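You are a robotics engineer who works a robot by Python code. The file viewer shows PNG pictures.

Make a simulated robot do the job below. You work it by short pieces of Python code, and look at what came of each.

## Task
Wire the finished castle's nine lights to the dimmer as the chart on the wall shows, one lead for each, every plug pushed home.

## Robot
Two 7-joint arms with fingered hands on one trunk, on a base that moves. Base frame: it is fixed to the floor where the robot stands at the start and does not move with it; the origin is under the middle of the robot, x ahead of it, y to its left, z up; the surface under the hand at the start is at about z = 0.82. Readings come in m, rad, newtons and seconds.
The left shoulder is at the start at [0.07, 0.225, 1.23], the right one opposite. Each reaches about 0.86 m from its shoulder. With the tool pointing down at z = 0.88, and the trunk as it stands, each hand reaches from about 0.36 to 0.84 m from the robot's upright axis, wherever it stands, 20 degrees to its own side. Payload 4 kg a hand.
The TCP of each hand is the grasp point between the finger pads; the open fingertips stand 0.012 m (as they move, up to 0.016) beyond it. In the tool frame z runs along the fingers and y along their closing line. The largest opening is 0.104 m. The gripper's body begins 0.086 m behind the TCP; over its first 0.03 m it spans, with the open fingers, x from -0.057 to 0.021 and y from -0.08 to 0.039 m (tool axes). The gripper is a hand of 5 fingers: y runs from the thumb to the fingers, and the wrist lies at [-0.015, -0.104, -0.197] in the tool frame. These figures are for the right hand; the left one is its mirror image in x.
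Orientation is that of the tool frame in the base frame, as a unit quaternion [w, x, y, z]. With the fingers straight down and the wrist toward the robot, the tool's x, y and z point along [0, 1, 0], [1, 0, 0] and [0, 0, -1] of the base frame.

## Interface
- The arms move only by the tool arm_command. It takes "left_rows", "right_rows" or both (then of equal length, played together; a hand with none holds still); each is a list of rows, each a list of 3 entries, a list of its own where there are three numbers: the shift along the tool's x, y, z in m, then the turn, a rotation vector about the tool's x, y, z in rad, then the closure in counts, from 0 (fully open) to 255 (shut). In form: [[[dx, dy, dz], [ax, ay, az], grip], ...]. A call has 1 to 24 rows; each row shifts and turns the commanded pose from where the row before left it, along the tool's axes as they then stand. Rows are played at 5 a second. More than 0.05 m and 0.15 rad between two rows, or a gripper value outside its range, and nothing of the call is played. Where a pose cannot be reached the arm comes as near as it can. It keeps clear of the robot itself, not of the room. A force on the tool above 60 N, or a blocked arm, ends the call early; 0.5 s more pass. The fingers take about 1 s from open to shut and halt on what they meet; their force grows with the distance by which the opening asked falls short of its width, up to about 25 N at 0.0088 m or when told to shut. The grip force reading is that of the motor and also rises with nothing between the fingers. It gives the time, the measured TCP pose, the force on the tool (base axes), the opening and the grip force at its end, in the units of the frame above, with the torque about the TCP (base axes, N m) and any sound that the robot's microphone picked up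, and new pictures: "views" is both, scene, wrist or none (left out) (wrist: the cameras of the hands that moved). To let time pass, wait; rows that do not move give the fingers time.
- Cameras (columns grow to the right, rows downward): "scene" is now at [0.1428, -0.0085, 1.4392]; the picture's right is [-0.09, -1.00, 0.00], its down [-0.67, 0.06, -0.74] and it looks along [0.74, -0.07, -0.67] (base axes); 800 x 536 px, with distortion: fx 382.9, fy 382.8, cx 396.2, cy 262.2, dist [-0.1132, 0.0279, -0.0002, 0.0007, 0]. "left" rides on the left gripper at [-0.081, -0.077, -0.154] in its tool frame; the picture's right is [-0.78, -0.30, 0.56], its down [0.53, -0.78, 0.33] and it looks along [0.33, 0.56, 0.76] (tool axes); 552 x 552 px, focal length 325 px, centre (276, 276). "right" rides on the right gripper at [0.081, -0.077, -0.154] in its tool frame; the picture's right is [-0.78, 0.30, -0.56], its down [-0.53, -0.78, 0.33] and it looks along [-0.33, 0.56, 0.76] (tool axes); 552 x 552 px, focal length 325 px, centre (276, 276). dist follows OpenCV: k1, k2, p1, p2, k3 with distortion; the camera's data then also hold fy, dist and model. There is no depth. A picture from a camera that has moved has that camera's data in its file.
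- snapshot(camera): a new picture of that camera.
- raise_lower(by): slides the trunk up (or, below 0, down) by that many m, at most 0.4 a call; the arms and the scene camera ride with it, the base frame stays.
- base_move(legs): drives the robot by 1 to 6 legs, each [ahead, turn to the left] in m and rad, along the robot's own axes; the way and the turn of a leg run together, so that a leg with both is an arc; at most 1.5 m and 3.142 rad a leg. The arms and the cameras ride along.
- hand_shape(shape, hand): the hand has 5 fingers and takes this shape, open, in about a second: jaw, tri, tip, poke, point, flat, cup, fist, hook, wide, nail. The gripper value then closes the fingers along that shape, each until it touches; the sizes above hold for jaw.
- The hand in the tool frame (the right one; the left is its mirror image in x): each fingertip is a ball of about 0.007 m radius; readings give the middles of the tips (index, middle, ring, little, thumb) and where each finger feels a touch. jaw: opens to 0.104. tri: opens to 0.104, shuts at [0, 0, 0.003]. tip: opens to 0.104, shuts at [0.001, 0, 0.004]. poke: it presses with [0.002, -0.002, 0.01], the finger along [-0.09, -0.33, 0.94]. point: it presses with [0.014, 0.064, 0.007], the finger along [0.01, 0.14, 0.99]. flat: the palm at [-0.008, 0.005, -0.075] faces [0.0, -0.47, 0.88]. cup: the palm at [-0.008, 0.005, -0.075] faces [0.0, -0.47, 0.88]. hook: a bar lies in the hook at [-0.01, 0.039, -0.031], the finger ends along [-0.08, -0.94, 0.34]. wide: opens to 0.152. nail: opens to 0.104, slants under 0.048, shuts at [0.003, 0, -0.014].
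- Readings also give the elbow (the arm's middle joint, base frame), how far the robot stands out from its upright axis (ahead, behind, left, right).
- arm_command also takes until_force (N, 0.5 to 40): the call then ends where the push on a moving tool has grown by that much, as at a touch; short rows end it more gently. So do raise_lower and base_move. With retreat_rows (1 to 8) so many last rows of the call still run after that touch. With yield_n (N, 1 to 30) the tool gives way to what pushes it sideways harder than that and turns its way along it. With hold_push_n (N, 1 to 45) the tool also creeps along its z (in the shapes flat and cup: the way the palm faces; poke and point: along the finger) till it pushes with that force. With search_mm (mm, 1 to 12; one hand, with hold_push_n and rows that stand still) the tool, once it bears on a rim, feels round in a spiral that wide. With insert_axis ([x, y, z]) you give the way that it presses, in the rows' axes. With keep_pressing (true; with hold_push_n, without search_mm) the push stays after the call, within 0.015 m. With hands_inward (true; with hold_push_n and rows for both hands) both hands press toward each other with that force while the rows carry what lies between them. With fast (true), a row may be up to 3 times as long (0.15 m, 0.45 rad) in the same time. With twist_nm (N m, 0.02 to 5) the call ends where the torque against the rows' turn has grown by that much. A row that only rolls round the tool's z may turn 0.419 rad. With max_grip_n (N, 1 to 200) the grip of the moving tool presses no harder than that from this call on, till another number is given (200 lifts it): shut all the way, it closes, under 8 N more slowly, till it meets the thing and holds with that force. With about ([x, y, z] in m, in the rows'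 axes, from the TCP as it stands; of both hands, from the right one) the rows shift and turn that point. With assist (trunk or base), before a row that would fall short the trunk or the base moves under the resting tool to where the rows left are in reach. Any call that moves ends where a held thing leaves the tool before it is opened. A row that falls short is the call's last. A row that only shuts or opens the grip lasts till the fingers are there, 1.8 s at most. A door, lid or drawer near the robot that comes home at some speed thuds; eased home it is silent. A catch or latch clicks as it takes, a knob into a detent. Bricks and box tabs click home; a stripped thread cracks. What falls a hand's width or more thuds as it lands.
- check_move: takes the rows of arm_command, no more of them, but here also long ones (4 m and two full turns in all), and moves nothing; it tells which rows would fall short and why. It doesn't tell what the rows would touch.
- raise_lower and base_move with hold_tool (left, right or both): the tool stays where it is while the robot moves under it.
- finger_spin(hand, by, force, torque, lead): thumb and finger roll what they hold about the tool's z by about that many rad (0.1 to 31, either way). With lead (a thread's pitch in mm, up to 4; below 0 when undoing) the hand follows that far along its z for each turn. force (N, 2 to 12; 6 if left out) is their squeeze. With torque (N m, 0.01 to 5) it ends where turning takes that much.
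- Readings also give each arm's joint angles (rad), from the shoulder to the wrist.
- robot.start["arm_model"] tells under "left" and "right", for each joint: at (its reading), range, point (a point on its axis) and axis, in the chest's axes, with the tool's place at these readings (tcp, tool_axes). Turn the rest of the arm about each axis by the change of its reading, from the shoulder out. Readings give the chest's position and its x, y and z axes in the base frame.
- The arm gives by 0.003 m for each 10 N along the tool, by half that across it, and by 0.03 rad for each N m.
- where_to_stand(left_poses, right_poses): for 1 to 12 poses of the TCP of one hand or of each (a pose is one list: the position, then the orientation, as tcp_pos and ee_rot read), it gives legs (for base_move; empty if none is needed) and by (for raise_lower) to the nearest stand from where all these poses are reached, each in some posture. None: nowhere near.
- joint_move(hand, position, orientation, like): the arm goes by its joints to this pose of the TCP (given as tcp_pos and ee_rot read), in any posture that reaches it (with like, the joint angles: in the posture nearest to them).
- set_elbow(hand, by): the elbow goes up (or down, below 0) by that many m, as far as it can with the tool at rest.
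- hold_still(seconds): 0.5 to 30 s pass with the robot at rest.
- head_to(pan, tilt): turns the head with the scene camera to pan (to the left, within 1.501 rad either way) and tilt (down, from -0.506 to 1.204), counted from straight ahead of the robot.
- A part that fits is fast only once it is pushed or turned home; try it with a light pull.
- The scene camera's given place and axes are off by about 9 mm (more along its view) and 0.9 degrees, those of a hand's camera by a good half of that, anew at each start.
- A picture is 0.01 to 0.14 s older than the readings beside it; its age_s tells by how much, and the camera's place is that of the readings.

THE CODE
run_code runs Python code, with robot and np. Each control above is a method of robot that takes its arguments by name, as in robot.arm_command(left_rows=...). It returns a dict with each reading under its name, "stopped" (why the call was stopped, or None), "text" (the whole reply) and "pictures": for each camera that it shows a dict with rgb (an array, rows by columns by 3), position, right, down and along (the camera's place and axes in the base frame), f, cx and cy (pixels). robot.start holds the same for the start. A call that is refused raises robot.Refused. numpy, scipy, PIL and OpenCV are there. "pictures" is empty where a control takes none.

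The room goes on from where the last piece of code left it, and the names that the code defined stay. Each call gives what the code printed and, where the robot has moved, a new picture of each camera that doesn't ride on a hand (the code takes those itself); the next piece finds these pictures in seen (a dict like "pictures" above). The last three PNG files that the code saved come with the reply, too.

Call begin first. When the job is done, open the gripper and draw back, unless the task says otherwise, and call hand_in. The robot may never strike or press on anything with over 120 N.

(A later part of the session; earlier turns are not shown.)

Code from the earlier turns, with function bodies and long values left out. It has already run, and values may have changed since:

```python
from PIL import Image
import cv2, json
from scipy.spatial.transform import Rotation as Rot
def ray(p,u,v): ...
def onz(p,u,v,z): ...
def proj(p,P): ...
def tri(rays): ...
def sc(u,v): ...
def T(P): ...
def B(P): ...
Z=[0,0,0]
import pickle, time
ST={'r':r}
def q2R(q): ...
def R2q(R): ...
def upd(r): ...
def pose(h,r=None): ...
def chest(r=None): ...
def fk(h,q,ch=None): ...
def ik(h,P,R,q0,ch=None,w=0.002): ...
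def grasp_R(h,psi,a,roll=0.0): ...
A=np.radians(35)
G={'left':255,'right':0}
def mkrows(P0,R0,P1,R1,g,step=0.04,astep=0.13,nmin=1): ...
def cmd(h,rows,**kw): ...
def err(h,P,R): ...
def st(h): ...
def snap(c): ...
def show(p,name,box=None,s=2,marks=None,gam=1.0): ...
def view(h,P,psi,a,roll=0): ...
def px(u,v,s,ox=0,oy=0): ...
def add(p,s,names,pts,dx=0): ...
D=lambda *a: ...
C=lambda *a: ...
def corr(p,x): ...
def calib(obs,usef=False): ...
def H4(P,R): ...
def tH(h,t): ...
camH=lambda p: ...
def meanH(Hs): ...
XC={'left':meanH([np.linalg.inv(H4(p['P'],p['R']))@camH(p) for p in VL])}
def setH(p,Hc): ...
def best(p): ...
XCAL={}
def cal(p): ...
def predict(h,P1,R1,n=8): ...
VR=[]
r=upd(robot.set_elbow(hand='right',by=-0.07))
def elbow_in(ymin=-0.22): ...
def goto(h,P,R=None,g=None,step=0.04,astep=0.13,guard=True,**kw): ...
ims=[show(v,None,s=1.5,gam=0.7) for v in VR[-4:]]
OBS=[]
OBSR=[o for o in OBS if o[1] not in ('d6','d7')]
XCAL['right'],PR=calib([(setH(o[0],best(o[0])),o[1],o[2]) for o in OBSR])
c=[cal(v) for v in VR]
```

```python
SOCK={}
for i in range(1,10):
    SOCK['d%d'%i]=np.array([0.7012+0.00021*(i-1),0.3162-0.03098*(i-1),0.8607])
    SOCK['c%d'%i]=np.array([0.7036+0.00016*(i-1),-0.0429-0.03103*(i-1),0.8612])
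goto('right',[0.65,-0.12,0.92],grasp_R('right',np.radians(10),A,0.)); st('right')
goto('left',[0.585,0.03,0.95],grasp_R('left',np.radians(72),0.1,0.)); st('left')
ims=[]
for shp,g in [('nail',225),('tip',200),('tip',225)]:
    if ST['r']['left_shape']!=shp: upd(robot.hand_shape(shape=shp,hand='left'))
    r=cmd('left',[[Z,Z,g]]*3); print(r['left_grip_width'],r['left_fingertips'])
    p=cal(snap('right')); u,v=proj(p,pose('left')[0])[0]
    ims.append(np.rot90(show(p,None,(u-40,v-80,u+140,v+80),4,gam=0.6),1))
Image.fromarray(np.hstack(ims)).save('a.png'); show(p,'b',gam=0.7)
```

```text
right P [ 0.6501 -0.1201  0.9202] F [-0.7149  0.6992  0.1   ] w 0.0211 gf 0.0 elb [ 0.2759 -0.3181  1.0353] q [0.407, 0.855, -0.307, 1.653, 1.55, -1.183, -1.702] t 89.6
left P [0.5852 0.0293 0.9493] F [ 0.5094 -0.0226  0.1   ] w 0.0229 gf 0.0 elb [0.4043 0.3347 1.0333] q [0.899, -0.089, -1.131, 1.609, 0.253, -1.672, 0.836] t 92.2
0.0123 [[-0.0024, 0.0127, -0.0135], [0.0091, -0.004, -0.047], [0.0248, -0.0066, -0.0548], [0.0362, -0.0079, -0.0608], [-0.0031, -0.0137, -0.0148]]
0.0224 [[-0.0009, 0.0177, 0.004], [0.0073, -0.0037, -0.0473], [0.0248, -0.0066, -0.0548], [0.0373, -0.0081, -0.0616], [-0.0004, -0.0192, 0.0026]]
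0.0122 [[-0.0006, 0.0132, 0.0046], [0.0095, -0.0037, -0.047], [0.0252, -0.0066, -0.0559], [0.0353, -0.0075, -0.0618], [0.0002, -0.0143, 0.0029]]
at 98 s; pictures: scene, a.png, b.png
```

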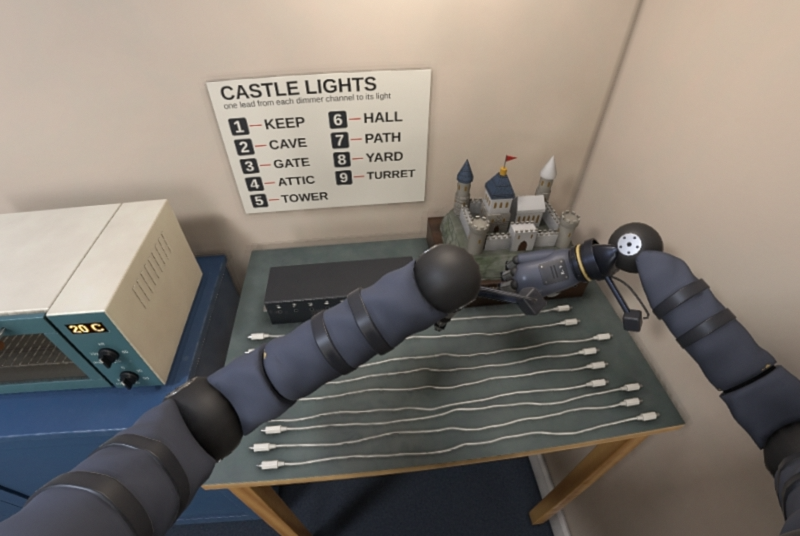

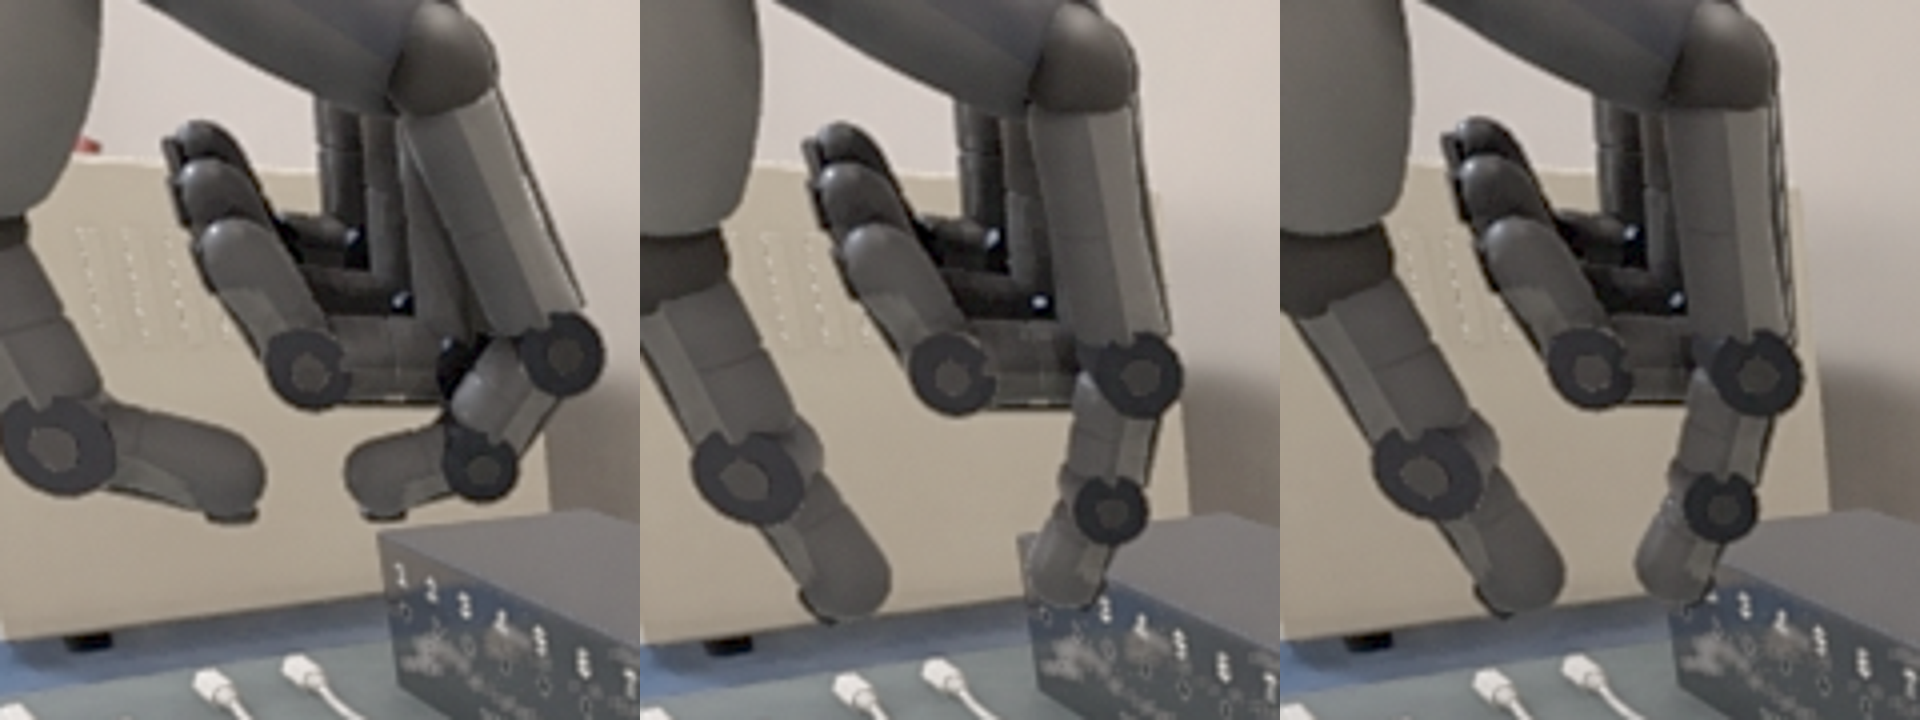

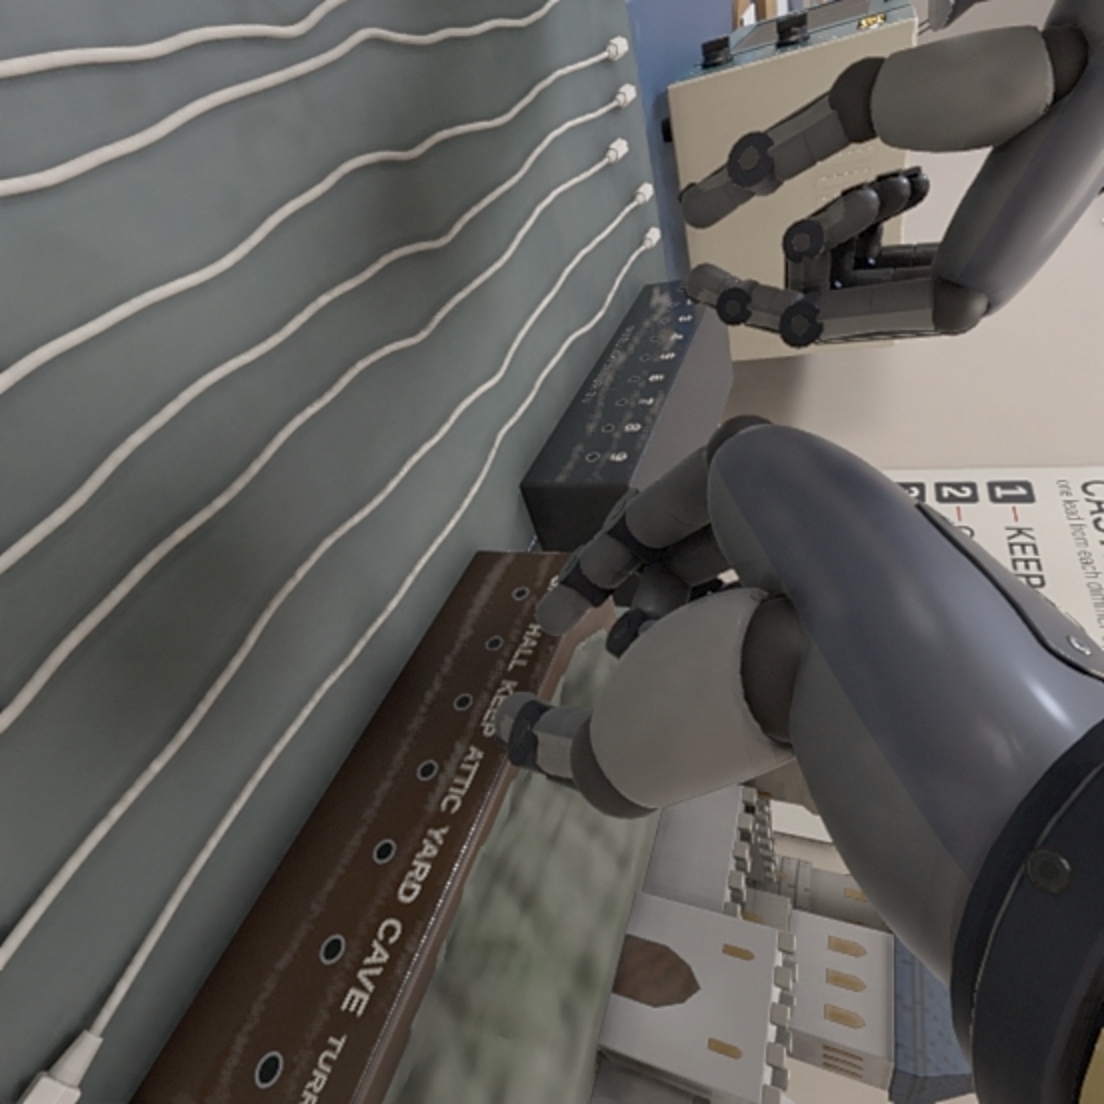

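```python
from scipy import ndimage as ndi
from scipy.spatial import ConvexHull
ZT=0.8212; ZA=ZT+0.0052
goto('left',[0.635,0.35,0.885],grasp_R('left',np.pi/2,A,0.),g=205); st('left')
elbow_in()
goto('right',[0.62,-0.25,0.90],grasp_R('right',-np.pi/2,A,0.),g=205); st('right')
# plug model: origin at the middle of the body, x toward the pin
def ring(x,r,n,ph=0): a=np.arange(n)*2*np.pi/n+ph; return np.stack([np.full(n,x),r*np.cos(a),r*np.sin(a)],1)
DIM=dict(R=0.006,L=0.024,rb1=0.0042,rb2=0.0026,Lb=0.010,rp=0.0022,Lp=0.009)
def parts(D=DIM):
    h=D['L']/2
    return [np.vstack([ring(h,D['R'],6),ring(-h,D['R'],6)]),
            np.vstack([ring(-h,D['rb1'],12),ring(-h-D['Lb'],D['rb2'],12)]),
            np.vstack([ring(h,D['rp'],12),ring(h+D['Lp']-0.0012,D['rp'],12),ring(h+D['Lp'],D['rp']*0.4,12)])]
def draw(p,P,R,name=None,s=6,half=45,extra=None,gam=0.8,D=DIM):
    u,v=proj(p,P)[0]; box=(int(u-half),int(v-half),int(u-half)+2*half,int(v-half)+2*half)
    im=show(p,None,box,s,marks=None if extra is None else proj(p,extra),gam=gam)
    for part,col in zip(parts(D),[(255,0,0),(255,160,0),(0,255,255)]):
        uv=proj(p,part@R.T+P); uv=uv[ConvexHull(uv).vertices]
        cv2.polylines(im,[np.round(((uv+.5-box[:2])*s-.5)*8).astype(np.int32)],True,col,1,cv2.LINE_AA,3)
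    if name: Image.fromarray(im).save(name+'.png')
    return im
def Rz(a): return Rot.from_euler('z',a).as_matrix()
pl=cal(snap('left')); pr=cal(snap('right'))
Image.fromarray(np.hstack([show(pl,None,s=1.5),show(pr,None,s=1.5)])).save('a.png')
draw(pl,np.array([0.635,0.363,ZA]),Rz(np.pi/2),'b')
```

```text
left P [0.6345 0.3522 0.8842] F [ 1.034  -0.1441 -0.1   ] w 0.0198 gf 0.0 elb [0.3746 0.5193 1.0527] q [0.913, 0.499, -1.274, 1.744, 0.148, -1.738, 0.798] t 100.3
elbow [ 0.2701 -0.319   1.0349] -> [ 0.2958 -0.1847  0.9476]
right P [ 0.6243 -0.2488  0.901 ] F [0.8895 0.1372 0.6   ] w 0.0204 gf 0.1 elb [ 0.2458 -0.1496  0.9192] q [0.206, 0.218, 0.101, 1.925, -0.269, -1.429, -0.302] t 105.2
at 105 s; pictures: scene, a.png, b.png
```

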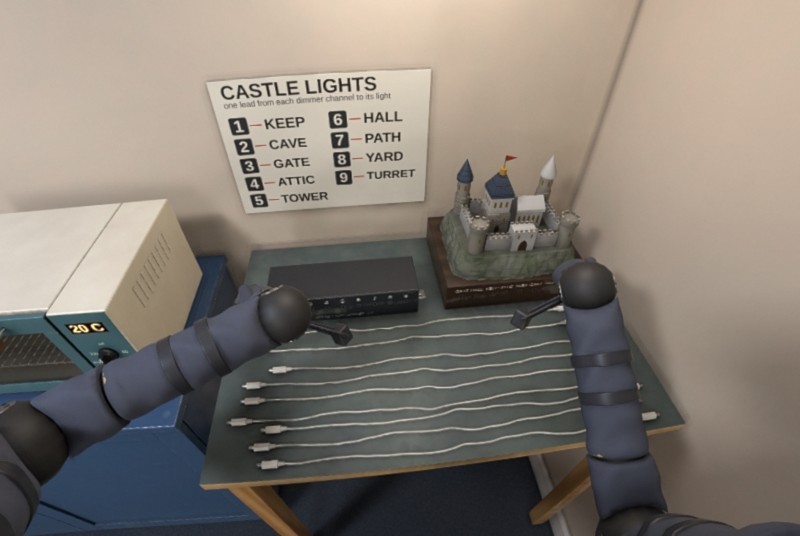

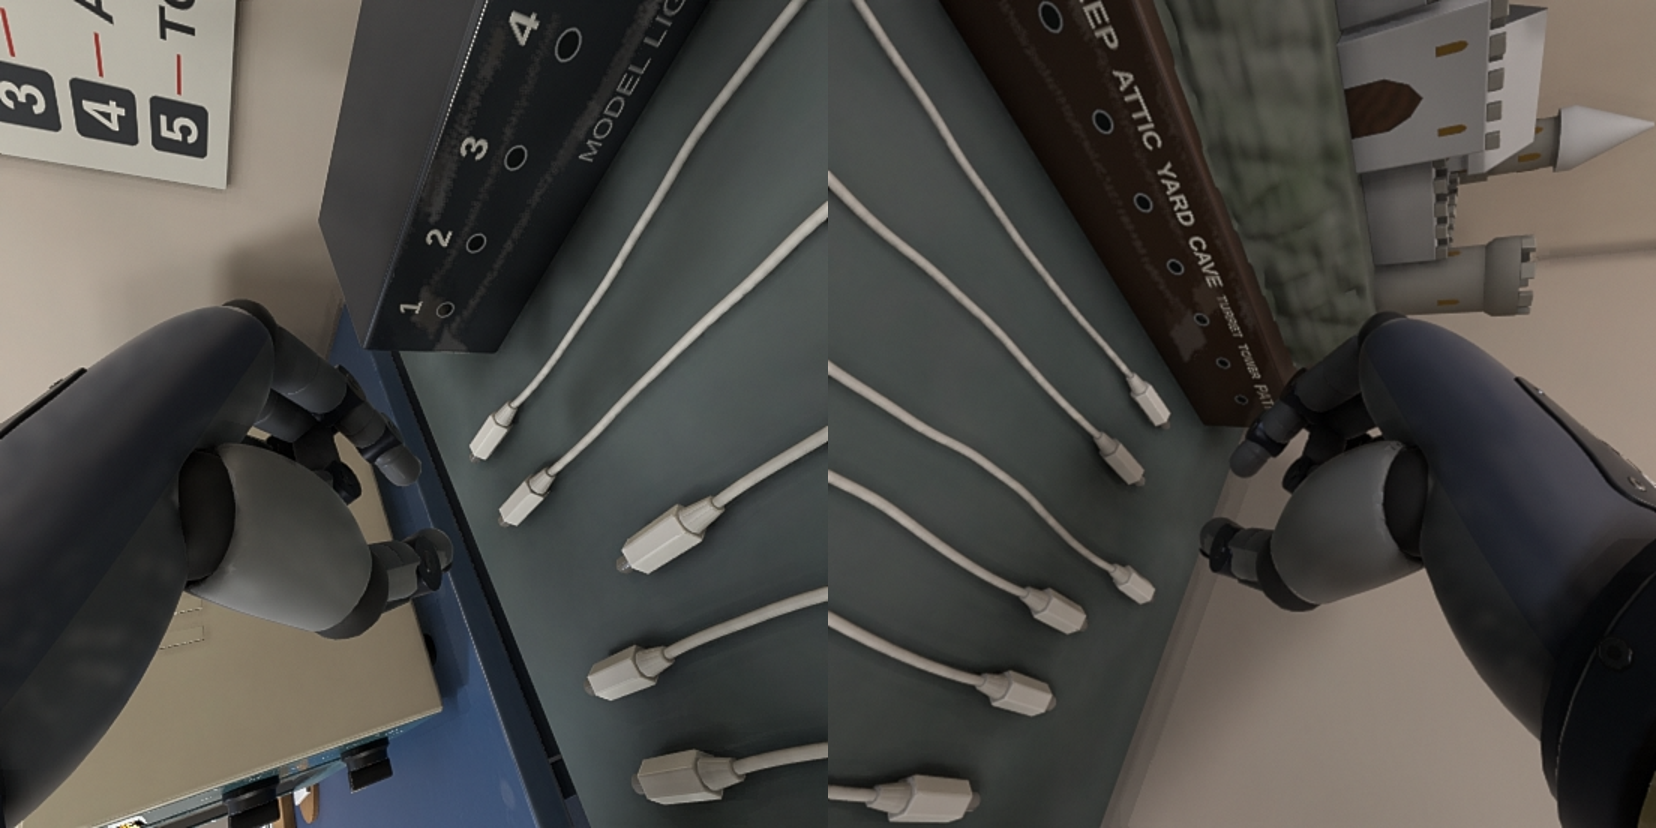

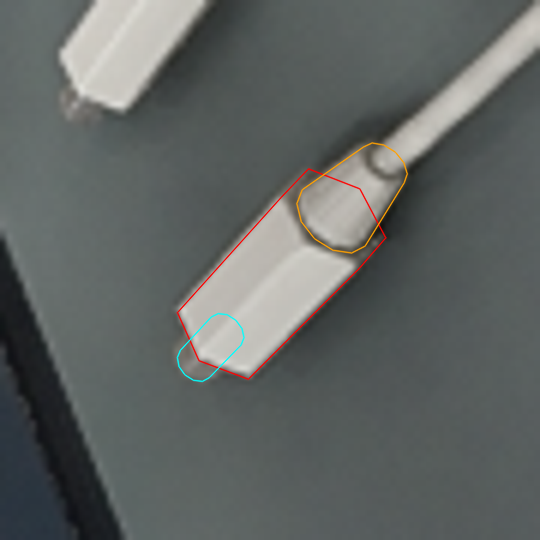

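```python
from scipy.optimize import minimize
from matplotlib.path import Path as MPath
```

```text
Traceback (most recent call last):
  File "code25", line 3, in <module>
    from matplotlib.path import Path as MPath
ModuleNotFoundError: No module named 'matplotlib'
at 105 s; pictures: none, as the robot has not moved
```

```python
from scipy.optimize import minimize
PARTS=parts()
def hull(uv):
    h=cv2.convexHull(uv.astype(np.float32),clockwise=False,returnPoints=False)[:,0]; return uv[h]
def edges(H,sp=1.0):
    a=H;b=np.roll(H,-1,0);d=b-a;L=np.linalg.norm(d,axis=1)+1e-9;n=np.stack([d[:,1],-d[:,0]],1)/L[:,None]
    if ((a-H.mean(0))*n).sum()<0:n=-n
    cs=np.r_[0,np.cumsum(L)];N=70;s=(np.arange(N)+.5)/N*cs[-1];i=np.searchsorted(cs,s)-1
    return a[i]+d[i]*((s-cs[i])/L[i])[:,None],n[i],cs[-1]/N,(a,n)
def outside(pts,an):
    a,n=an; return np.clip((((pts[:,None]-a[None])*n[None]).sum(2)).max(1)+0.5,0,1)
def sil(p,P,R,k=2):
    E=[edges(hull(proj(p,q@R.T+P))) for q in PARTS[:k]]
    pts=np.vstack([e[0] for e in E]);nn=np.vstack([e[1] for e in E]);w=[]
    for i,e in enumerate(E):
        wi=np.full(len(e[0]),e[2])
        for j,f in enumerate(E):
            if j!=i: wi=wi*outside(e[0],f[3])
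        w.append(wi)
    return pts,nn,np.concatenate(w)
def prep(p):
    if 'I' not in p:
        f=p['rgb'].astype(np.float32); p['I']=f[...,0]*0.7+f[...,1]*0.3
    return p['I']
def samp(I,uv): return ndi.map_coordinates(I,[uv[:,1],uv[:,0]],order=1,mode='nearest')
def score(p,P,R,dl=1.0,cap=45):
    I=prep(p);pts,nn,w=sil(p,P,R)
    c=samp(I,pts-nn*dl)-samp(I,pts+nn*dl)
    if dl>1.5: c=np.minimum(c,samp(I,pts-nn*dl/2)-samp(I,pts+nn*dl/2)+15)
    return (w*np.tanh(c/cap)).sum()/w.sum()
def fit_table(ps,P0,psi0,rng=0.006,dpsi=0.12,z=None):
    z=ZA if z is None else z
    if not isinstance(ps,list): ps=[ps]
    def f(x,dl): return -np.mean([score(p,np.array([P0[0]+x[0]*1e-3,P0[1]+x[1]*1e-3,z]),Rz(psi0+x[2]*0.05),dl,45 if dl>1.5 else 80) for p in ps])
    g=np.arange(-rng,rng+1e-6,0.002)*1e3
    c=sorted([(f((a,b,t),3.),a,b,t) for a in g for b in g for t in np.arange(-dpsi,dpsi+1e-6,0.12)/0.05])[:3]
    out=[]
    for c0 in c:
        x=np.array(c0[1:])
        for dl,sz in [(2.,1.2),(0.9,0.5)]:
            s=minimize(f,x,args=(dl,),method='Nelder-Mead',options=dict(initial_simplex=np.vstack([x,x+np.eye(3)*sz]),xatol=0.03,fatol=1e-4));x=s.x
        out.append((s.fun,*x))
    s,*x=min(out)
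    return np.array([P0[0]+x[0]*1e-3,P0[1]+x[1]*1e-3,z]),psi0+x[2]*0.05,-s
t0=time.time();ims=[]
for p,uvs,psi,sg in [(pl,[(490,437),(524,503),(658,540),(620,673),(673,778)],np.pi/2,0),(pr,[(1153,404),(1124,464),(1134,586),(1060,612),(1024,694)],-np.pi/2,828)]:
    row=[]
    for u,v in uvs:
        P,a,s=fit_table(p,onz(p,*px(u-sg,v,1.5),ZA),psi,0.004); print(P,np.degrees(a).round(1),round(s,2))
        row.append(draw(p,P,Rz(a),s=4,half=40))
    ims.append(np.hstack(row))
Image.fromarray(np.vstack(ims)).save('a.png');print(time.time()-t0)
```

```text
[0.6714 0.3642 0.8264] 89.1 0.71
[0.6353 0.3629 0.8264] 90.0 0.7
[0.5918 0.3124 0.8264] 90.2 0.7
[0.5639 0.3558 0.8264] 90.2 0.62
[0.5341 0.3541 0.8264] 89.9 0.63
[ 0.6788 -0.2618  0.8264] -88.6 0.73
[ 0.6414 -0.2624  0.8264] -89.6 0.57
[ 0.5973 -0.3139  0.8264] -90.0 0.65
[ 0.569  -0.27    0.8264] -89.6 0.62
[ 0.537  -0.2717  0.8264] -89.9 0.63
4.42269492149353
at 105 s; pictures: a.png
```

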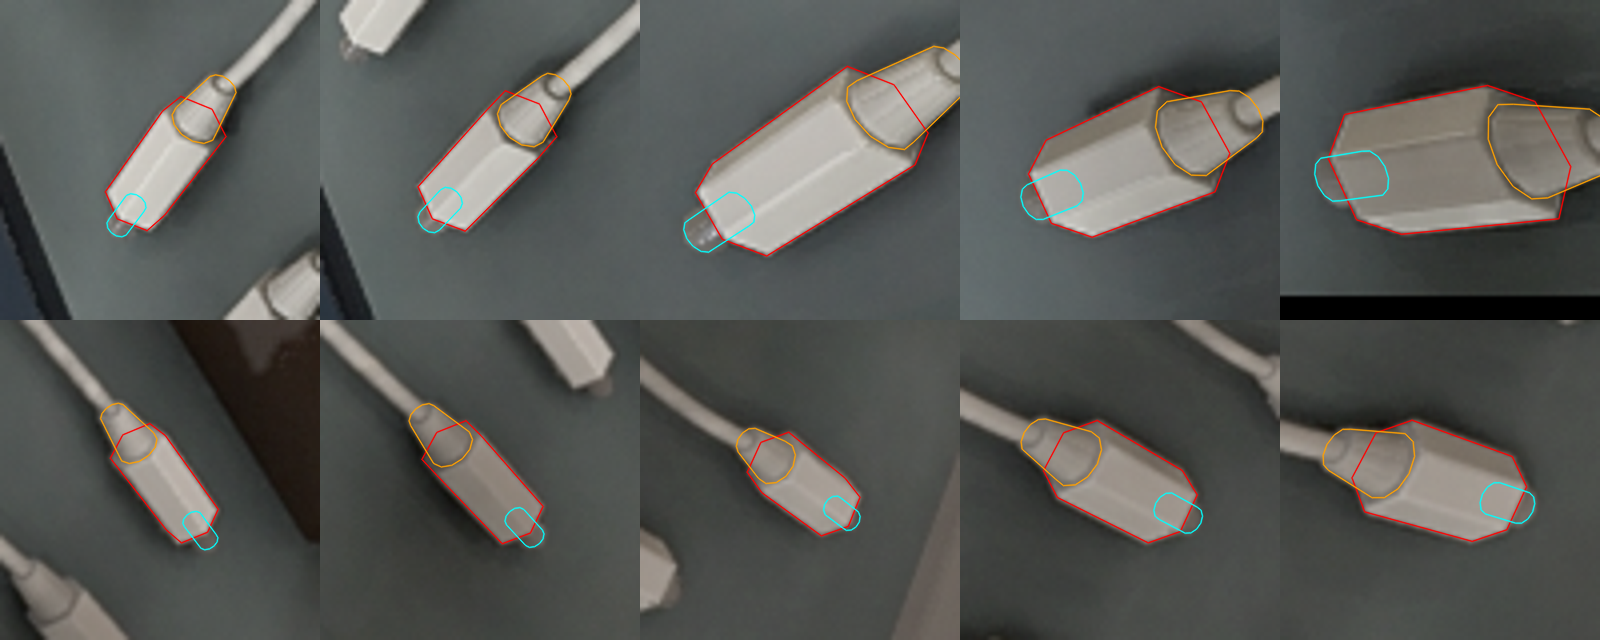

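```python
PIN=np.array([0,-0.0005,0.0037])    # pinch centre in the tool frame
def hover(h,P,psi,dz,roll=0.,a=None,g=None,**kw):
    R=grasp_R(h,psi,A if a is None else a,roll)
    return goto(h,np.array([P[0],P[1],ZT+0.007+dz])-R@PIN,R,g=g,**kw)
def pinch(h): P,R=pose(h); return P+R@PIN
def shift(h,d,n=None,step=0.02,g=None,**kw):
    P0,R0=pose(h); return cmd(h,mkrows(P0,R0,P0+np.array(d),R0,G[h] if g is None else g,step,nmin=n or 1),**kw)
h='left';P=np.array([0.6353,0.3629,ZA]);psi=np.pi/2
hover(h,P,psi,0.02); st(h)
p=cal(snap(h)); P,psi,s=fit_table(p,P,psi,0.002); print(P,psi,s)
a=draw(p,P,Rz(psi),s=5,half=70)
hover(h,P,psi,0.006); st(h); print(pinch(h))
r=shift(h,[0,0,-0.009],n=12,until_force=2.0); st(h); print(pinch(h)); print(r['text'])
p=cal(snap(h)); b=draw(p,P,Rz(psi),s=5,half=70)
Image.fromarray(np.hstack([a,b])).save('a.png')
```

```text
left P [0.6369 0.3603 0.8509] F [-0.0379 -0.4106 -0.1   ] w 0.0198 gf 0.1 elb [0.3713 0.5229 1.0468] q [0.881, 0.503, -1.312, 1.677, 0.12, -1.656, 0.836] t 105.9
[0.6355 0.3639 0.8264] 1.560986859422918 0.6206570231695111
left P [0.6364 0.3614 0.838 ] F [-0.5473 -0.3879 -0.5   ] w 0.0198 gf 0.1 elb [0.3623 0.5238 1.0362] q [0.86, 0.504, -1.323, 1.658, 0.101, -1.623, 0.845] t 106.5
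[0.6359 0.3635 0.835 ]
STOP left stopped in row 12 (left hand): the force on the tool changed by as much as was asked; the commanded pose now lies on the row's line, as far along as the tool got
left P [0.6359 0.3613 0.8314] F [0.0226 0.5094 0.8   ] w 0.021 gf 0.0 elb [0.3622 0.5183 1.0354] q [0.852, 0.497, -1.325, 1.648, 0.093, -1.616, 0.85] t 109.4
[0.6354 0.3635 0.8284]
clock: 109.4
left_tcp_pos: [0.6835, 0.2602, 0.8314]
left_ee_rot: [-0.194, 0.727, 0.618, 0.229]
left_wrist_force: [0.1, 0.5, 0.8]
left_torque: [0.0, 0.02, -0.05]
left_grip_width: 0.021
left_grasp_force: 0.0
left_shape: tip
left_fingertips: [[-0.0002, 0.0175, 0.004], [0.0095, -0.0037, -0.047], [0.0259, -0.0075, -0.0552], [0.0353, -0.0075, -0.0618], [-0.0004, -0.0181, 0.0033]]
left_touch: [-, -, -, -, [-0.0022, -0.0211, 0.0127]]
left_joint angles: [0.852, 0.497, -1.325, 1.648, 0.093, -1.616, 0.85]
left_elbow: [0.437, 0.457, 1.0354]
right_tcp_pos: [0.5792, -0.3408, 0.9011]
right_ee_rot: [0.195, 0.724, 0.621, -0.228]
right_wrist_force: [0.0, 0.0, 0.1]
right_torque: [0.0, 0.0, 0.02]
right_grip_width: 0.0204
right_grasp_force: 0.0
right_shape: tip
right_fingertips: [[-0.0002, 0.0163, 0.0037], [-0.0078, -0.0037, -0.0469], [-0.0246, -0.0074, -0.055], [-0.0368, -0.0079, -0.0625], [0.0003, -0.0182, 0.0035]]
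right_joint angles: [0.204, 0.216, 0.101, 1.923, -0.269, -1.426, -0.302]
right_elbow: [0.222, -0.1875, 0.9197]
left joints allow a turn about the tool's z of: [2.618, -1.571]
trunk travel left (down, up): [-0.726, 0.214]
robot x, y, heading: [0.1015, 0.1303, -0.11]
stands out: [0.606, 0.27, 0.437, 0.438]
chest position: [0.1004, 0.1295, 1.2314]
chest axes: [[0.9936, -0.1132, 0.0], [0.1132, 0.9936, 0.0001], [0.0, -0.0001, 1.0]]
head pan, tilt: [-0.152, 0.752]
stopped in row 12 (left hand): the force on the tool changed by as much as was asked; the commanded pose now lies on the row's line, as far along as the tool got
at 109 s; pictures: scene, a.png
```

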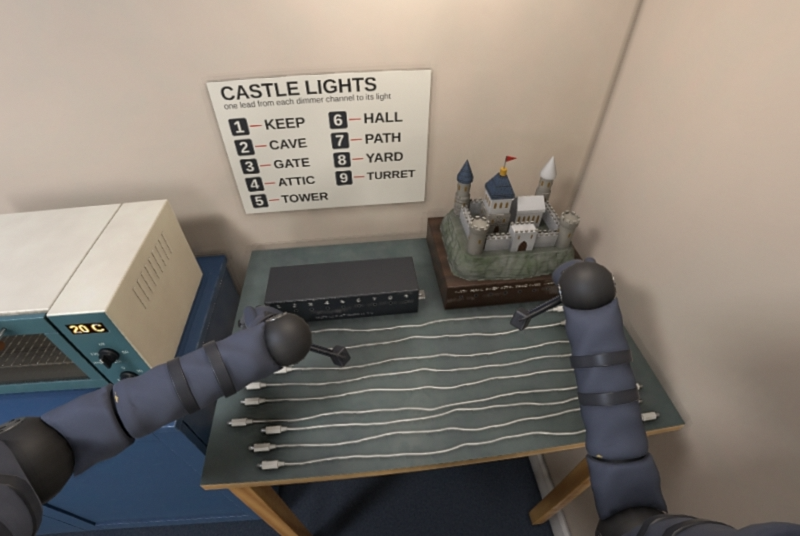

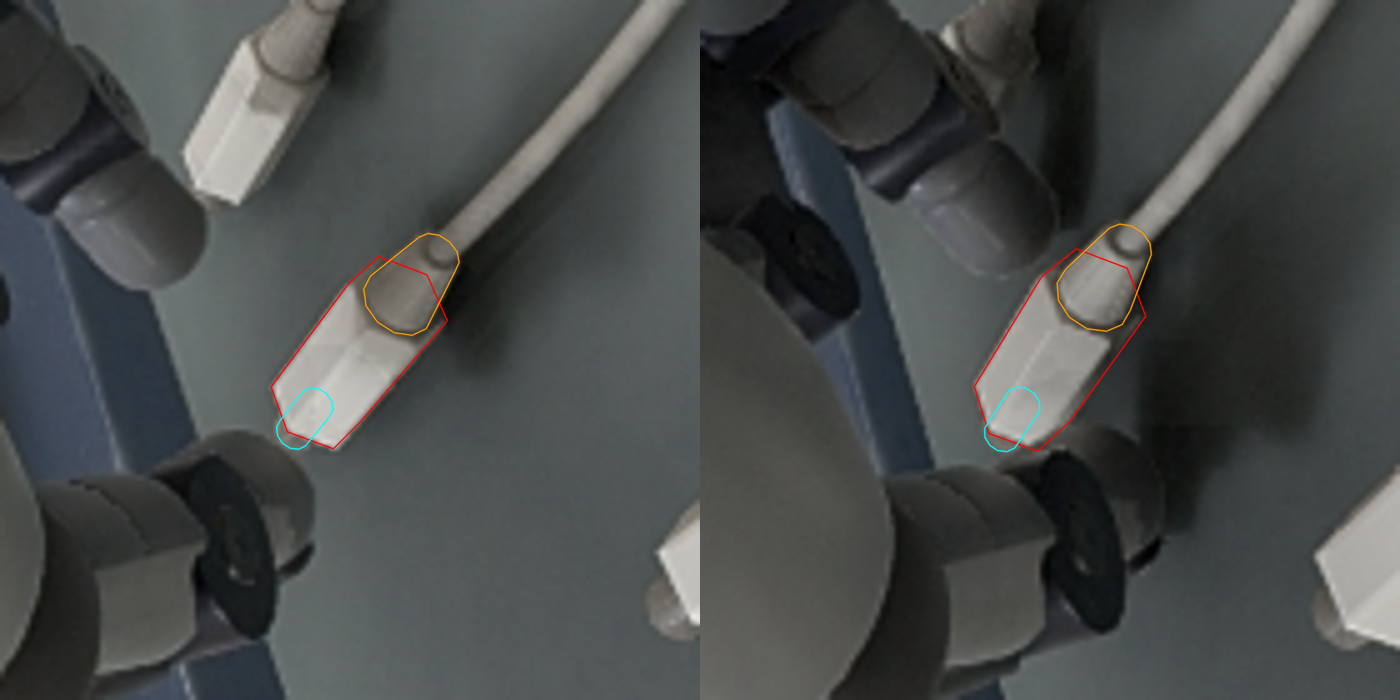

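```python
def tips(h):
    r=ST['r']; f=np.array(r[h+'_fingertips']); print(h,'w',r[h+'_grip_width'],'gf',r[h+'_grasp_force'],'idx',f[0],'th',f[4],'touch',r.get(h+'_touch'),'F',T(r[h+'_wrist_force']))
r=cmd(h,[[Z,Z,255]]*3,max_grip_n=10); tips(h)
p=cal(snap(h)); a=draw(p,P,Rz(psi),s=5,half=60)
Pt,Rt=pose(h); Pin=Rt.T@(P-Pt); Rin=Rt.T@Rz(psi)
shift(h,[0,0,0.02],n=3); tips(h)
p=cal(snap(h)); Pt,Rt=pose(h); b=draw(p,Pt+Rt@Pin,Rt@Rin,s=5,half=60)
r=cmd(h,[[Z,Z,255]]*3,max_grip_n=200); tips(h)
p=cal(snap(h)); Pt,Rt=pose(h); c=draw(p,Pt+Rt@Pin,Rt@Rin,s=5,half=60)
Image.fromarray(np.hstack([a,b,c])).save('a.png'); print(Pin)
```

```text
left w 0.0071 gf 9.8 idx [-0.0015  0.0111  0.0047] th [ 0.     -0.0096  0.0028] touch [[-0.0014, 0.0086, 0.0067], None, None, None, [-0.0013, -0.0051, 0.0037]] F [1.0488 1.0724 2.7   ]
left w 0.0077 gf 4.4 idx [-0.0015  0.0111  0.0047] th [-0.0001 -0.0108  0.0033] touch [[-0.0018, 0.0068, 0.0053], None, None, None, [-0.0014, -0.0044, 0.0044]] F [-0.5625 -0.2891 -0.1   ]
left w 0.0078 gf 10.9 idx [-0.0021  0.0103  0.0045] th [-0.0012 -0.0101  0.0024] touch [[-0.0019, 0.0054, 0.0051], None, None, None, [-0.0004, -0.0047, 0.0042]] F [-0.3653  1.0567 -0.3   ]
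[-0.0002  0.0001  0.0068]
at 112 s; pictures: scene, a.png
```

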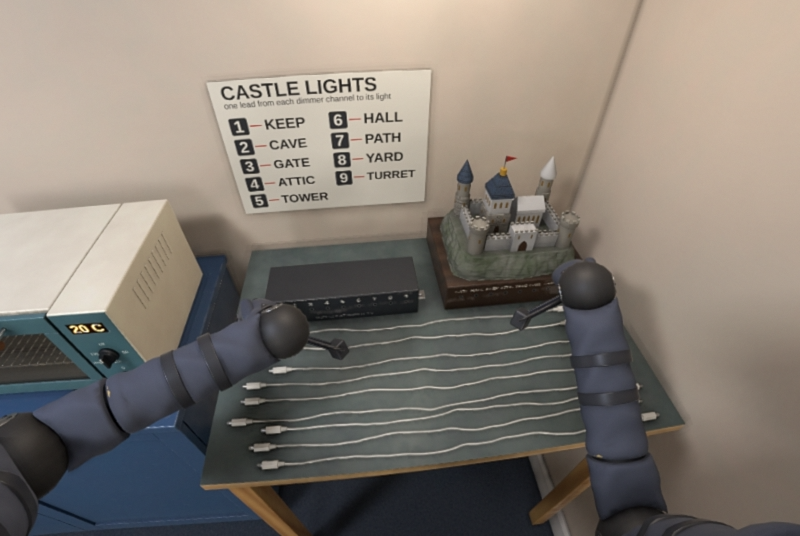

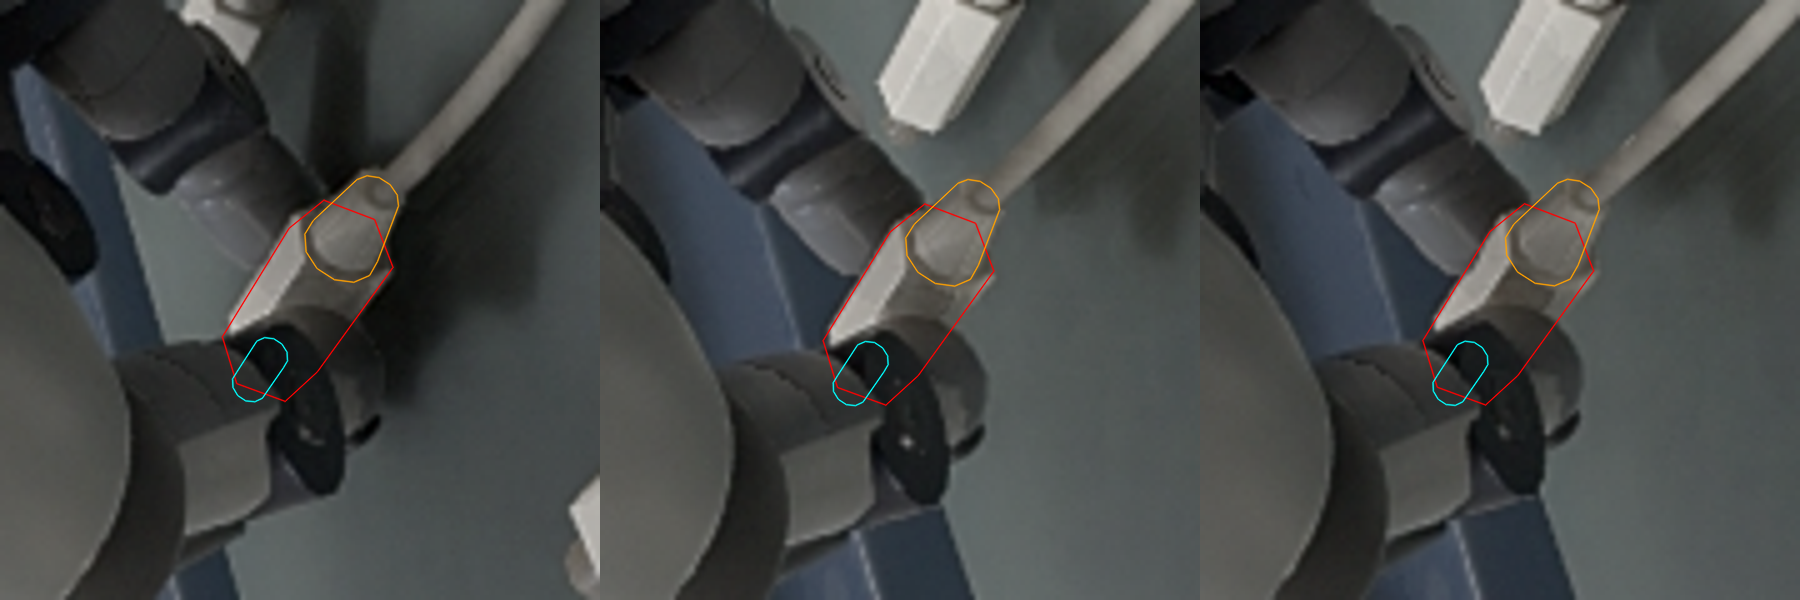

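```python
INH={'left':(Pin,Rin)}
def plug_pose(h): Pt,Rt=pose(h); return Pt+Rt@INH[h][0],Rt@INH[h][1]
def tip_pos(h): P,R=plug_pose(h); return P+R[:,0]*0.021
shift(h,[0,0,0.03]); 
R=grasp_R(h,0,A,0.1)
goto(h,np.array([0.65,0.254,0.88])-R@Pin,R,step=0.02,astep=0.1); tips(h); st(h)
goto(h,np.array([0.655,0.254,0.862])-R@Pin,R,step=0.02,astep=0.1)
goto('right',[0.62,-0.05,0.94],grasp_R('right',np.radians(-30),A,0.2))
goto('right',[0.645,0.13,0.93],grasp_R('right',np.radians(25),A,0.3)); st('right')
pl=cal(snap('left')); pr=cal(snap('right'))
a=draw(pl,*plug_pose(h),s=6,half=60);b=draw(pr,*plug_pose(h),s=6,half=60)
Image.fromarray(np.hstack([a,b])).save('a.png'); show(pr,'b',gam=0.8)
```

```text
STOP left stopped in row 16 (left hand): the held thing left the tool; the commanded pose is now the measured one
left w 0.0 gf 11.9 idx [-0.002   0.0058  0.0056] th [-0.0011 -0.0061  0.003 ] touch None F [ 1.1176 -0.03    1.3   ]
left P [0.6458 0.2544 0.8841] F [ 1.1176 -0.03    1.3   ] w 0.0 gf 11.9 elb [0.3759 0.5887 1.1554] q [1.274, 0.738, -1.698, 1.765, 1.038, -0.538, -0.607] t 117.3
right P [0.6449 0.1322 0.9334] F [0.8059 0.0231 0.1   ] w 0.0203 gf 0.0 elb [ 0.3653 -0.1327  0.9784] q [0.637, 0.227, -0.571, 1.728, 0.817, -1.52, -1.494] t 123.0
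at 123 s; pictures: scene, a.png, b.png
```

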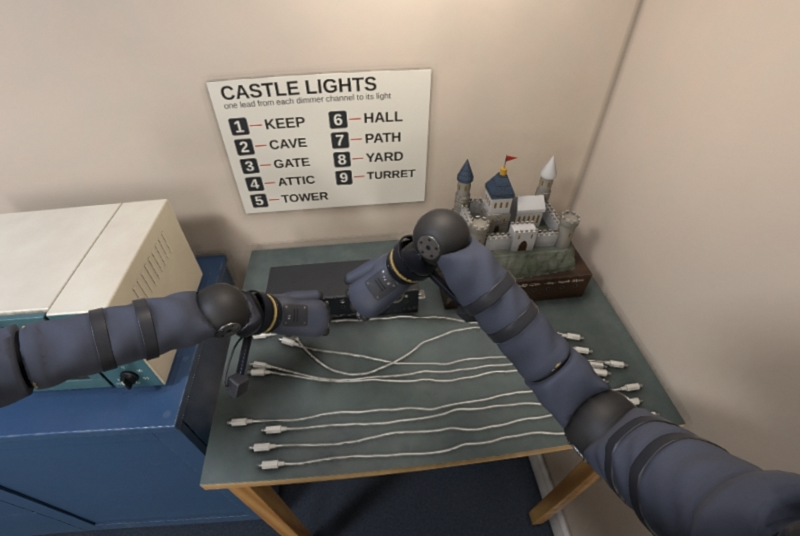

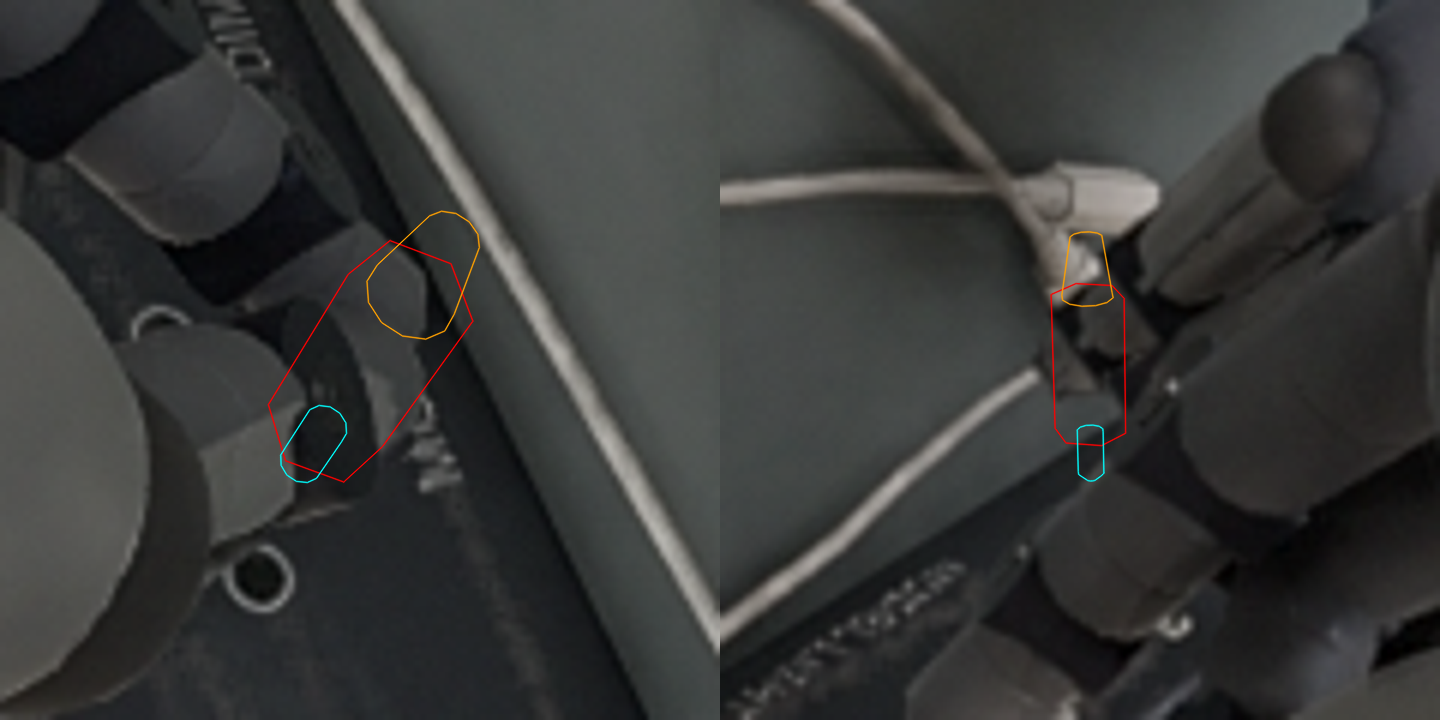

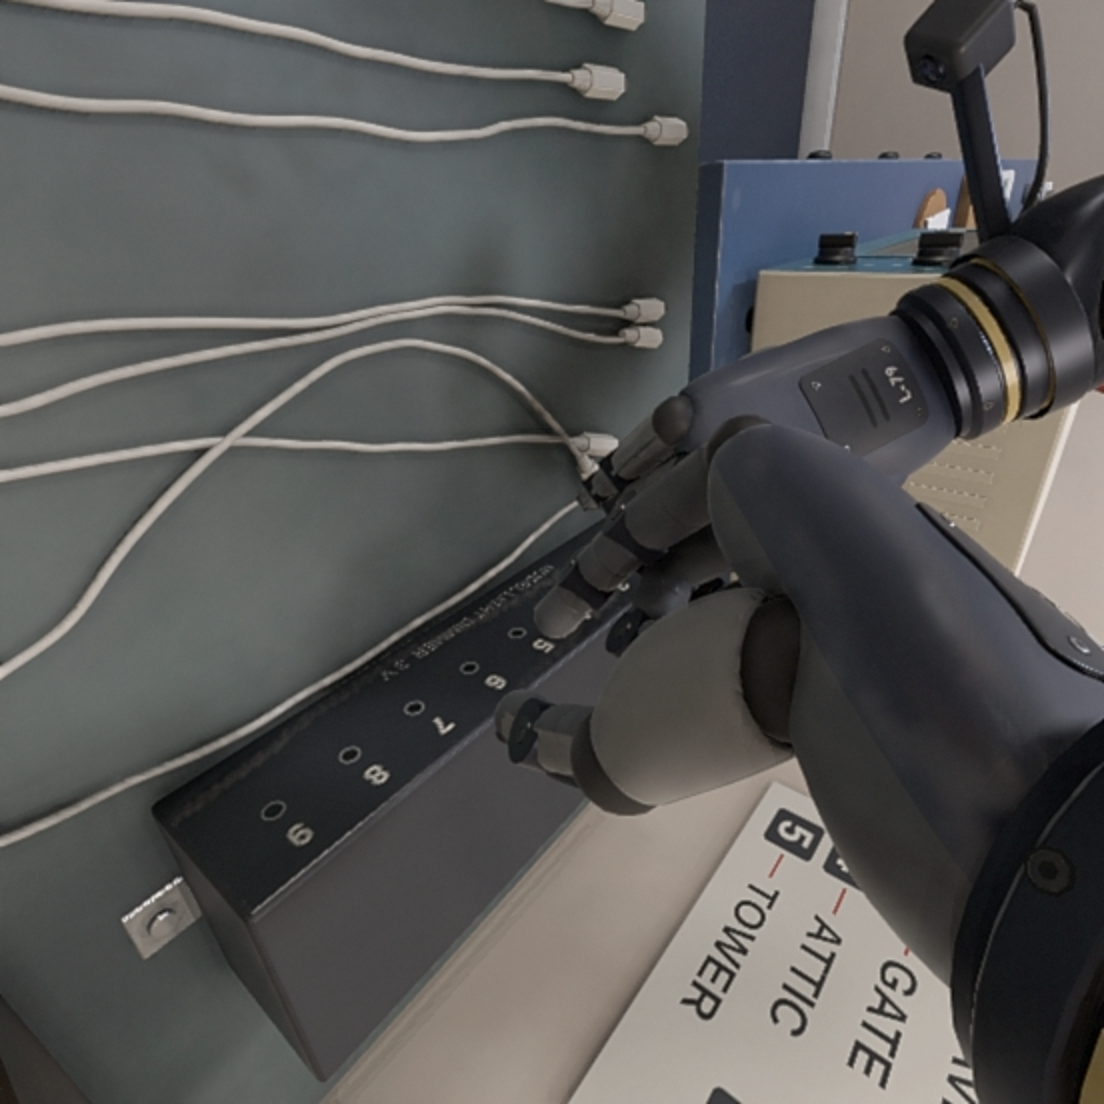

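```python
class Stop(Exception): pass
def cmd(h,rows,ok=False,**kw):
    for i in range(0,len(rows),24):
        r=upd(robot.arm_command(**{h+'_rows':rows[i:i+24]},**kw)); G[h]=rows[-1][2]
        if r['stopped']:
            if 'left the tool' in r['stopped'] or not (ok or 'until_force' in kw or 'search_mm' in kw): print(r['stopped']); raise Stop(r['stopped'])
            break
    return r
goto('right',[0.60,-0.10,0.97],grasp_R('right',np.radians(-50),A,0.1)); elbow_in(); st('right')
goto('left',[0.64,0.27,0.91],g=205)
goto('left',[0.64,0.33,0.91],grasp_R('left',np.radians(60),np.radians(25),0.1)); st('left')
pl=cal(snap('left')); show(pl,'a',gam=0.8)
```

```text
right P [ 0.6002 -0.1014  0.9674] F [ 1.3305 -0.0984  0.5   ] w 0.0203 gf 0.0 elb [ 0.2716 -0.1847  0.9365] q [0.281, 0.353, -0.161, 2.22, 0.19, -1.67, -0.572] t 129.2
left P [0.6382 0.3302 0.9088] F [0.0531 0.3117 0.3   ] w 0.02 gf 0.1 elb [0.374  0.5786 1.1248] q [1.141, 0.705, -1.431, 1.866, 0.579, -1.283, 0.522] t 132.8
at 133 s; pictures: scene, a.png
```

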